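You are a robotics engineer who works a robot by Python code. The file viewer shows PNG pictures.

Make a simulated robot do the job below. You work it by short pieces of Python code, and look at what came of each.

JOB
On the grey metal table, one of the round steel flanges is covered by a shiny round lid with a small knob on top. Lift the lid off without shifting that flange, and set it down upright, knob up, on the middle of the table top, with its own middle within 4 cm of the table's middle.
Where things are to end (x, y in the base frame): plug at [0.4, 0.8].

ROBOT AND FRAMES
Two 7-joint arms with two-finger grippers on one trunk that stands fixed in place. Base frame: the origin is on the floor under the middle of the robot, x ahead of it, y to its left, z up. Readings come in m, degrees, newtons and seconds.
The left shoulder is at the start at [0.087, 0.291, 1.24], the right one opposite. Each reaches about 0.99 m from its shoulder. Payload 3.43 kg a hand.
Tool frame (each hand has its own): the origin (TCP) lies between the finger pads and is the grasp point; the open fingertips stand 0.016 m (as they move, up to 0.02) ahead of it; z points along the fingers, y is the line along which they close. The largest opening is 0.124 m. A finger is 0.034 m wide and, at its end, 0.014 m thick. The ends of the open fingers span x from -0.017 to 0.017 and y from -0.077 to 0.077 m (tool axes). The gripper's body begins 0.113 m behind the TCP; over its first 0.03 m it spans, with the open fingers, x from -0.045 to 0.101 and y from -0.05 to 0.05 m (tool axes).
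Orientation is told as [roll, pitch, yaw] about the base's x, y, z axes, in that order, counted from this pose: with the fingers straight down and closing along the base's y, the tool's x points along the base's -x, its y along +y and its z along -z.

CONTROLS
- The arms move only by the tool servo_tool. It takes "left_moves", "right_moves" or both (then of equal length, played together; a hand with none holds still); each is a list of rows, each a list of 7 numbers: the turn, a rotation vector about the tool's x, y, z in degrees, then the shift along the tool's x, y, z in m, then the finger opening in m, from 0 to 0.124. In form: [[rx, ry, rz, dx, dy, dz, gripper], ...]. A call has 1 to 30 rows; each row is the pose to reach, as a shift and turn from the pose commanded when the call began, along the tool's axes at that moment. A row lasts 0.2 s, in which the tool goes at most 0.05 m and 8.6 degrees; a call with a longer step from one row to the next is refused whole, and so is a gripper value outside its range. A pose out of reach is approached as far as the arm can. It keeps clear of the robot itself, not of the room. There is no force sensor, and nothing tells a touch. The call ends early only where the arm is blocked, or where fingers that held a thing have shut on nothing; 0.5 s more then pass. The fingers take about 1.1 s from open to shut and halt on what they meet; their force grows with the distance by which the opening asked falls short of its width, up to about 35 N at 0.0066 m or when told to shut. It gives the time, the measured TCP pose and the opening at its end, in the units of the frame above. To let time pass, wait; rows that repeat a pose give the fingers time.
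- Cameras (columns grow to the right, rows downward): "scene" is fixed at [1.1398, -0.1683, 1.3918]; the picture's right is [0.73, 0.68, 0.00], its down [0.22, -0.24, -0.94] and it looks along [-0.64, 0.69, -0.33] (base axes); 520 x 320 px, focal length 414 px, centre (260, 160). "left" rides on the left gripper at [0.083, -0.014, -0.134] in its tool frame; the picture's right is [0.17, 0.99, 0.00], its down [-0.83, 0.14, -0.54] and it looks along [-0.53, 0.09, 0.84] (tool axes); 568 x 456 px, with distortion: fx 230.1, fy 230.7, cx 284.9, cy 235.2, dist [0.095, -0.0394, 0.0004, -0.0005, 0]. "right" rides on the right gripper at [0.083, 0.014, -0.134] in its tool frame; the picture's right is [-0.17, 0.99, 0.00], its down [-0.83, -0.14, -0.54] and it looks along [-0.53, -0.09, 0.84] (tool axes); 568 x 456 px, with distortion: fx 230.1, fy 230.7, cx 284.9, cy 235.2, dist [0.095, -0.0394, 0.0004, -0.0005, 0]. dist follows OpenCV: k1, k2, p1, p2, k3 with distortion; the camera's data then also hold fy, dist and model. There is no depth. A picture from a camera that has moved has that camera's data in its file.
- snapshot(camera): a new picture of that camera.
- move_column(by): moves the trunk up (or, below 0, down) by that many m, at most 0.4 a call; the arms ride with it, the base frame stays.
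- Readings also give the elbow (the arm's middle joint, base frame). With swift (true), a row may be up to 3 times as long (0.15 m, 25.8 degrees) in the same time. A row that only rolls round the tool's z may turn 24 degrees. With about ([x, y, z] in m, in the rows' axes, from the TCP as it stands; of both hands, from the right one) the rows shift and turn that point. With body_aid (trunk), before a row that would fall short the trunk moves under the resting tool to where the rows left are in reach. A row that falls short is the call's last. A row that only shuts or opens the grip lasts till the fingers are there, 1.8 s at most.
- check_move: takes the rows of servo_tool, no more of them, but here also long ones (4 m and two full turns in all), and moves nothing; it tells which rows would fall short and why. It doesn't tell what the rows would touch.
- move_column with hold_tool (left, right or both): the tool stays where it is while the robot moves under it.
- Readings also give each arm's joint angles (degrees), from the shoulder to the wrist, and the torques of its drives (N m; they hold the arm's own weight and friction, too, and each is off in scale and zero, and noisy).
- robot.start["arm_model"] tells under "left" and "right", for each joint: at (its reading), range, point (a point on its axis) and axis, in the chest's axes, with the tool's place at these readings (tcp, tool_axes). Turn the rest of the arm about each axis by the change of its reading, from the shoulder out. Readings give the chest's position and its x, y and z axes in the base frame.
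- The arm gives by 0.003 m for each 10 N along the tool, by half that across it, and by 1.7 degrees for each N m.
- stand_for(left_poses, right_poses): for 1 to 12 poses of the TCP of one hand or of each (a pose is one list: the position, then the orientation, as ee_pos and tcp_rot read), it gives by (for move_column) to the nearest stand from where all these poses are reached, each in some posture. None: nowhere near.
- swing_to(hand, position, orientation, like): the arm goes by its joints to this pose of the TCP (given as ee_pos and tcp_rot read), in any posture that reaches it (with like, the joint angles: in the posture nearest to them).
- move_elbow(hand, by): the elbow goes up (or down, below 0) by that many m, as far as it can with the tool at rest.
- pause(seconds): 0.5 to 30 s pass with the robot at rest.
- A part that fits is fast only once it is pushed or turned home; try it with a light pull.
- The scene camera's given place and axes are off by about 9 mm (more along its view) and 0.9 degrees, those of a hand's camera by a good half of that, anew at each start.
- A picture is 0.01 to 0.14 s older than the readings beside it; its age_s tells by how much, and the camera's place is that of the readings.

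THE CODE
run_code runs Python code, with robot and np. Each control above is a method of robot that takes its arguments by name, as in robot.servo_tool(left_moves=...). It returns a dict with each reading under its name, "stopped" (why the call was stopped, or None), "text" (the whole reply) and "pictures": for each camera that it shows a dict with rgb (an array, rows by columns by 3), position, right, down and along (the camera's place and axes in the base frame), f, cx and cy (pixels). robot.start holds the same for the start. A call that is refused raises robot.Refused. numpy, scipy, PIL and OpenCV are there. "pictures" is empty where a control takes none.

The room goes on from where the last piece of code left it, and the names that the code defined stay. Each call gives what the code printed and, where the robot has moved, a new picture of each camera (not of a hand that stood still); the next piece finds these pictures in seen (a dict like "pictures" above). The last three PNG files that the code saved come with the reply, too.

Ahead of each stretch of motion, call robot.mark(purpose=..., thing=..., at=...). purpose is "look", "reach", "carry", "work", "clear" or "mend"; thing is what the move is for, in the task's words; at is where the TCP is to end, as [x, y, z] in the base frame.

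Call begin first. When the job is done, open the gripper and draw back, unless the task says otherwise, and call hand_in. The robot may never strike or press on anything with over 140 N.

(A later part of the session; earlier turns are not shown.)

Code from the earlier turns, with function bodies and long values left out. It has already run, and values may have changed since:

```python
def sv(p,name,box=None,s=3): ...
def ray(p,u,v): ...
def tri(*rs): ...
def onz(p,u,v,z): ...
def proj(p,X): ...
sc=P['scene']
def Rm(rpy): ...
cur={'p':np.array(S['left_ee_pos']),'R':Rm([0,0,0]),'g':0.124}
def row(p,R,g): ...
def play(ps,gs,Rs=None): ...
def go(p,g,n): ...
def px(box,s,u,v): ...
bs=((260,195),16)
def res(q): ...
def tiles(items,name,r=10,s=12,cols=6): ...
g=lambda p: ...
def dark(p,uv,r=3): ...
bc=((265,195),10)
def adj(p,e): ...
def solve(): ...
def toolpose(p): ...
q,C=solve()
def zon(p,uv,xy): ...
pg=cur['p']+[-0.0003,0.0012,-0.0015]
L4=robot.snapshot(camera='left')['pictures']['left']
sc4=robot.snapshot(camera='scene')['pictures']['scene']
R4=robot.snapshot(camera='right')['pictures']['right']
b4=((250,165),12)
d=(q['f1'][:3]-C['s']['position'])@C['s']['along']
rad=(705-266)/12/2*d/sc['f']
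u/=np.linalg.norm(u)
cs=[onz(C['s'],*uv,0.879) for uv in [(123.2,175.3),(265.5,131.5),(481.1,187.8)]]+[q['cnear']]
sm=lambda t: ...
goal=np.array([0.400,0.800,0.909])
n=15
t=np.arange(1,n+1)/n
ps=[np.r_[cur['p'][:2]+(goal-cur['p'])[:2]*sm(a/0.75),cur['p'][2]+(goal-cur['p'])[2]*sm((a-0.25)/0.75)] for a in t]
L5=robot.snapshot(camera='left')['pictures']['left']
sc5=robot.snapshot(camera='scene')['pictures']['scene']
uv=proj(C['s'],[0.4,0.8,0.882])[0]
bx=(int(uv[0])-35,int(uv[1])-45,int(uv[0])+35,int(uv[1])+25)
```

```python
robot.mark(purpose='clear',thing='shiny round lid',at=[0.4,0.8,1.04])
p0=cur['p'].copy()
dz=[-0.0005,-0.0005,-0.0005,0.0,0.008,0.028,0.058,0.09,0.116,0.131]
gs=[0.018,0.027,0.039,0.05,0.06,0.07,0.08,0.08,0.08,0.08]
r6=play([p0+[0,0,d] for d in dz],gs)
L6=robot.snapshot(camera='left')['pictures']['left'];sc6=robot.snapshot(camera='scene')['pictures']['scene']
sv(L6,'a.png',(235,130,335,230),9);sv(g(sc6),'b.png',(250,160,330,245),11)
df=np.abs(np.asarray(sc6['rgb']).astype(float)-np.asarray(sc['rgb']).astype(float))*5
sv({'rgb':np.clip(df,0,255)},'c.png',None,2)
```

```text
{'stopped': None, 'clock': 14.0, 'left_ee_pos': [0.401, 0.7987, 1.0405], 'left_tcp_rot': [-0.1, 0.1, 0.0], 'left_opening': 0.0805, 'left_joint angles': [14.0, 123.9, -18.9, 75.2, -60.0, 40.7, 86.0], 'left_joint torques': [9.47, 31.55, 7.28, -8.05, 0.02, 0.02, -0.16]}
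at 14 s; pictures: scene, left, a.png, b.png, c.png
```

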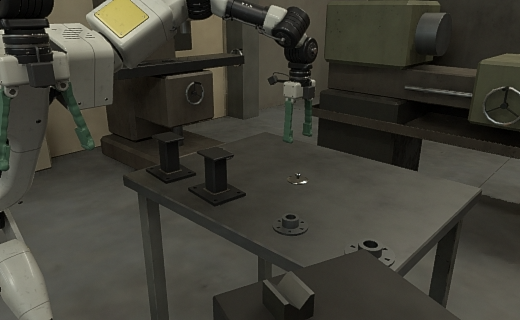

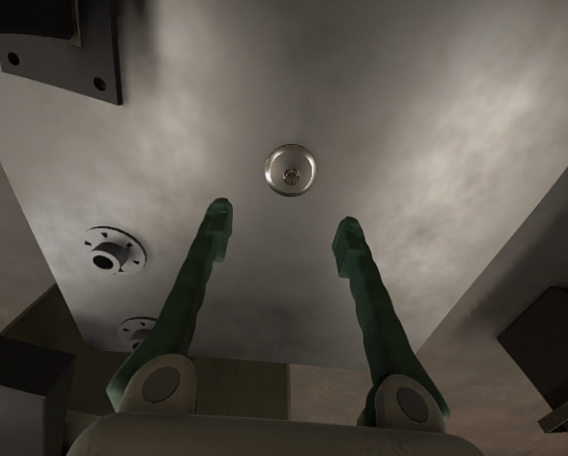

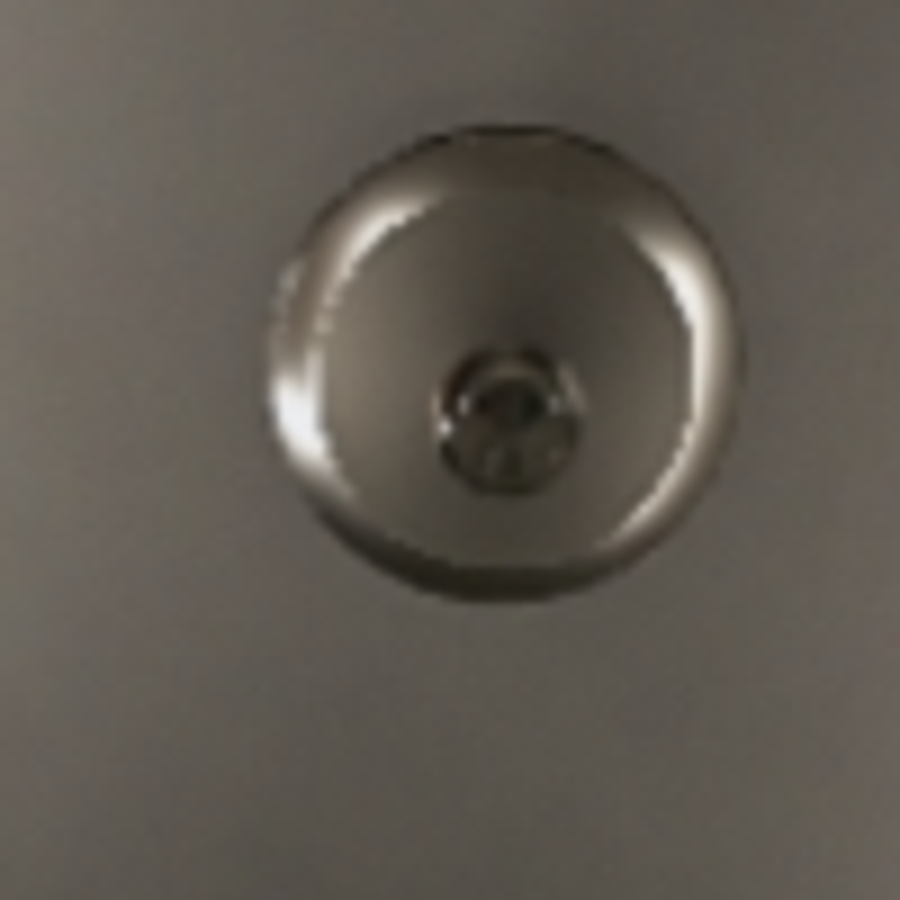

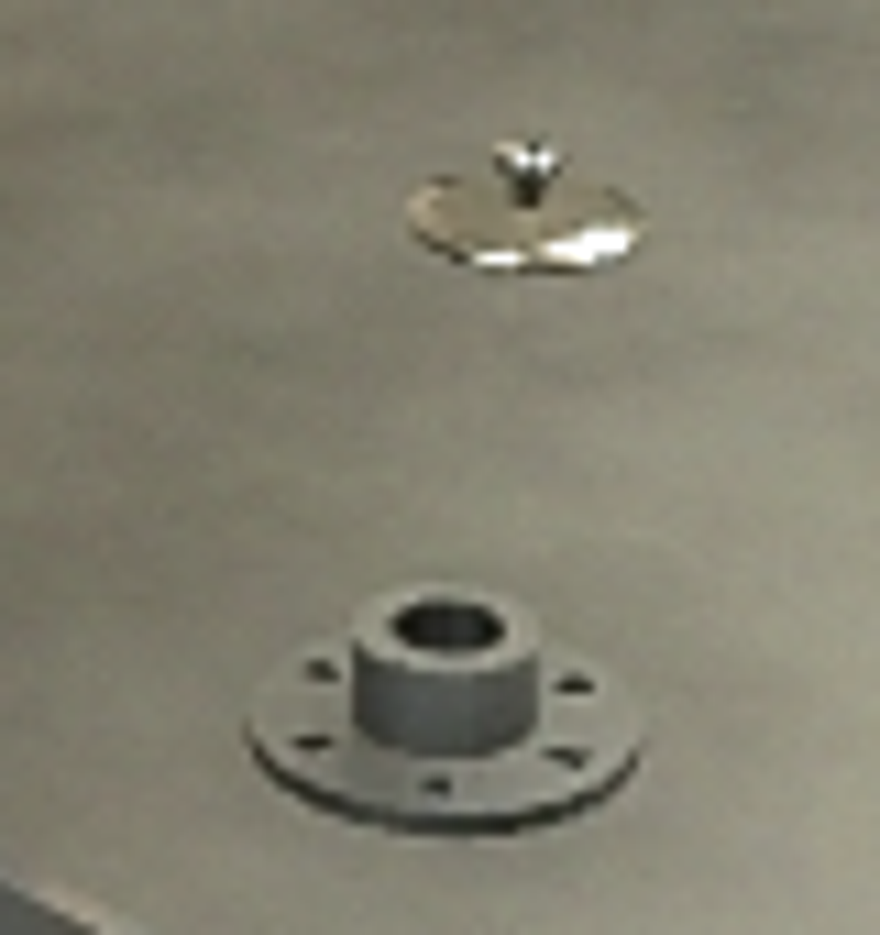

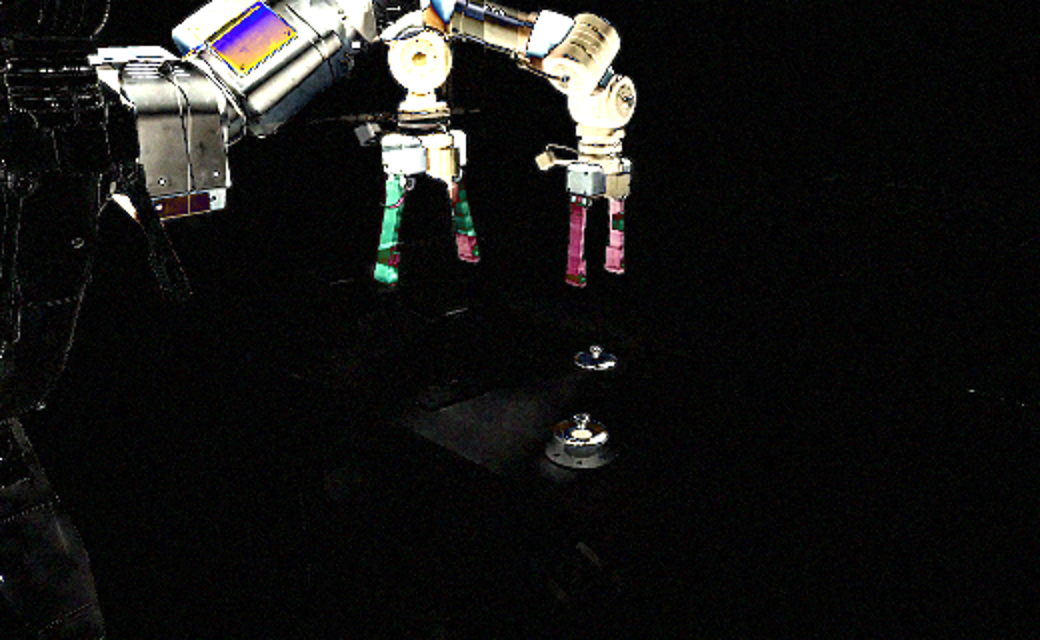

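```python
c6=adj(L6,q['eL'])
print('knob',tri(ray(c6,*px((235,130),9,508,422)),ray(C['s'],*px((250,160),11,528,162))))
for uv in [px(*bc,134,325),px(*bc,368,339)]: print(np.round(dark(sc,uv,2),2),np.round(dark(sc6,uv,2),2))
```

```text
knob (array([0.4008, 0.806 , 0.9006]), [0.0002, 0.0002])
[278.08 227.01] [278.05 227.01]
[300.85 228.19] [300.99 228.21]
at 14 s; pictures: none, as the robot has not moved
```

Request:
hand_in()

```text
Handed in.
```

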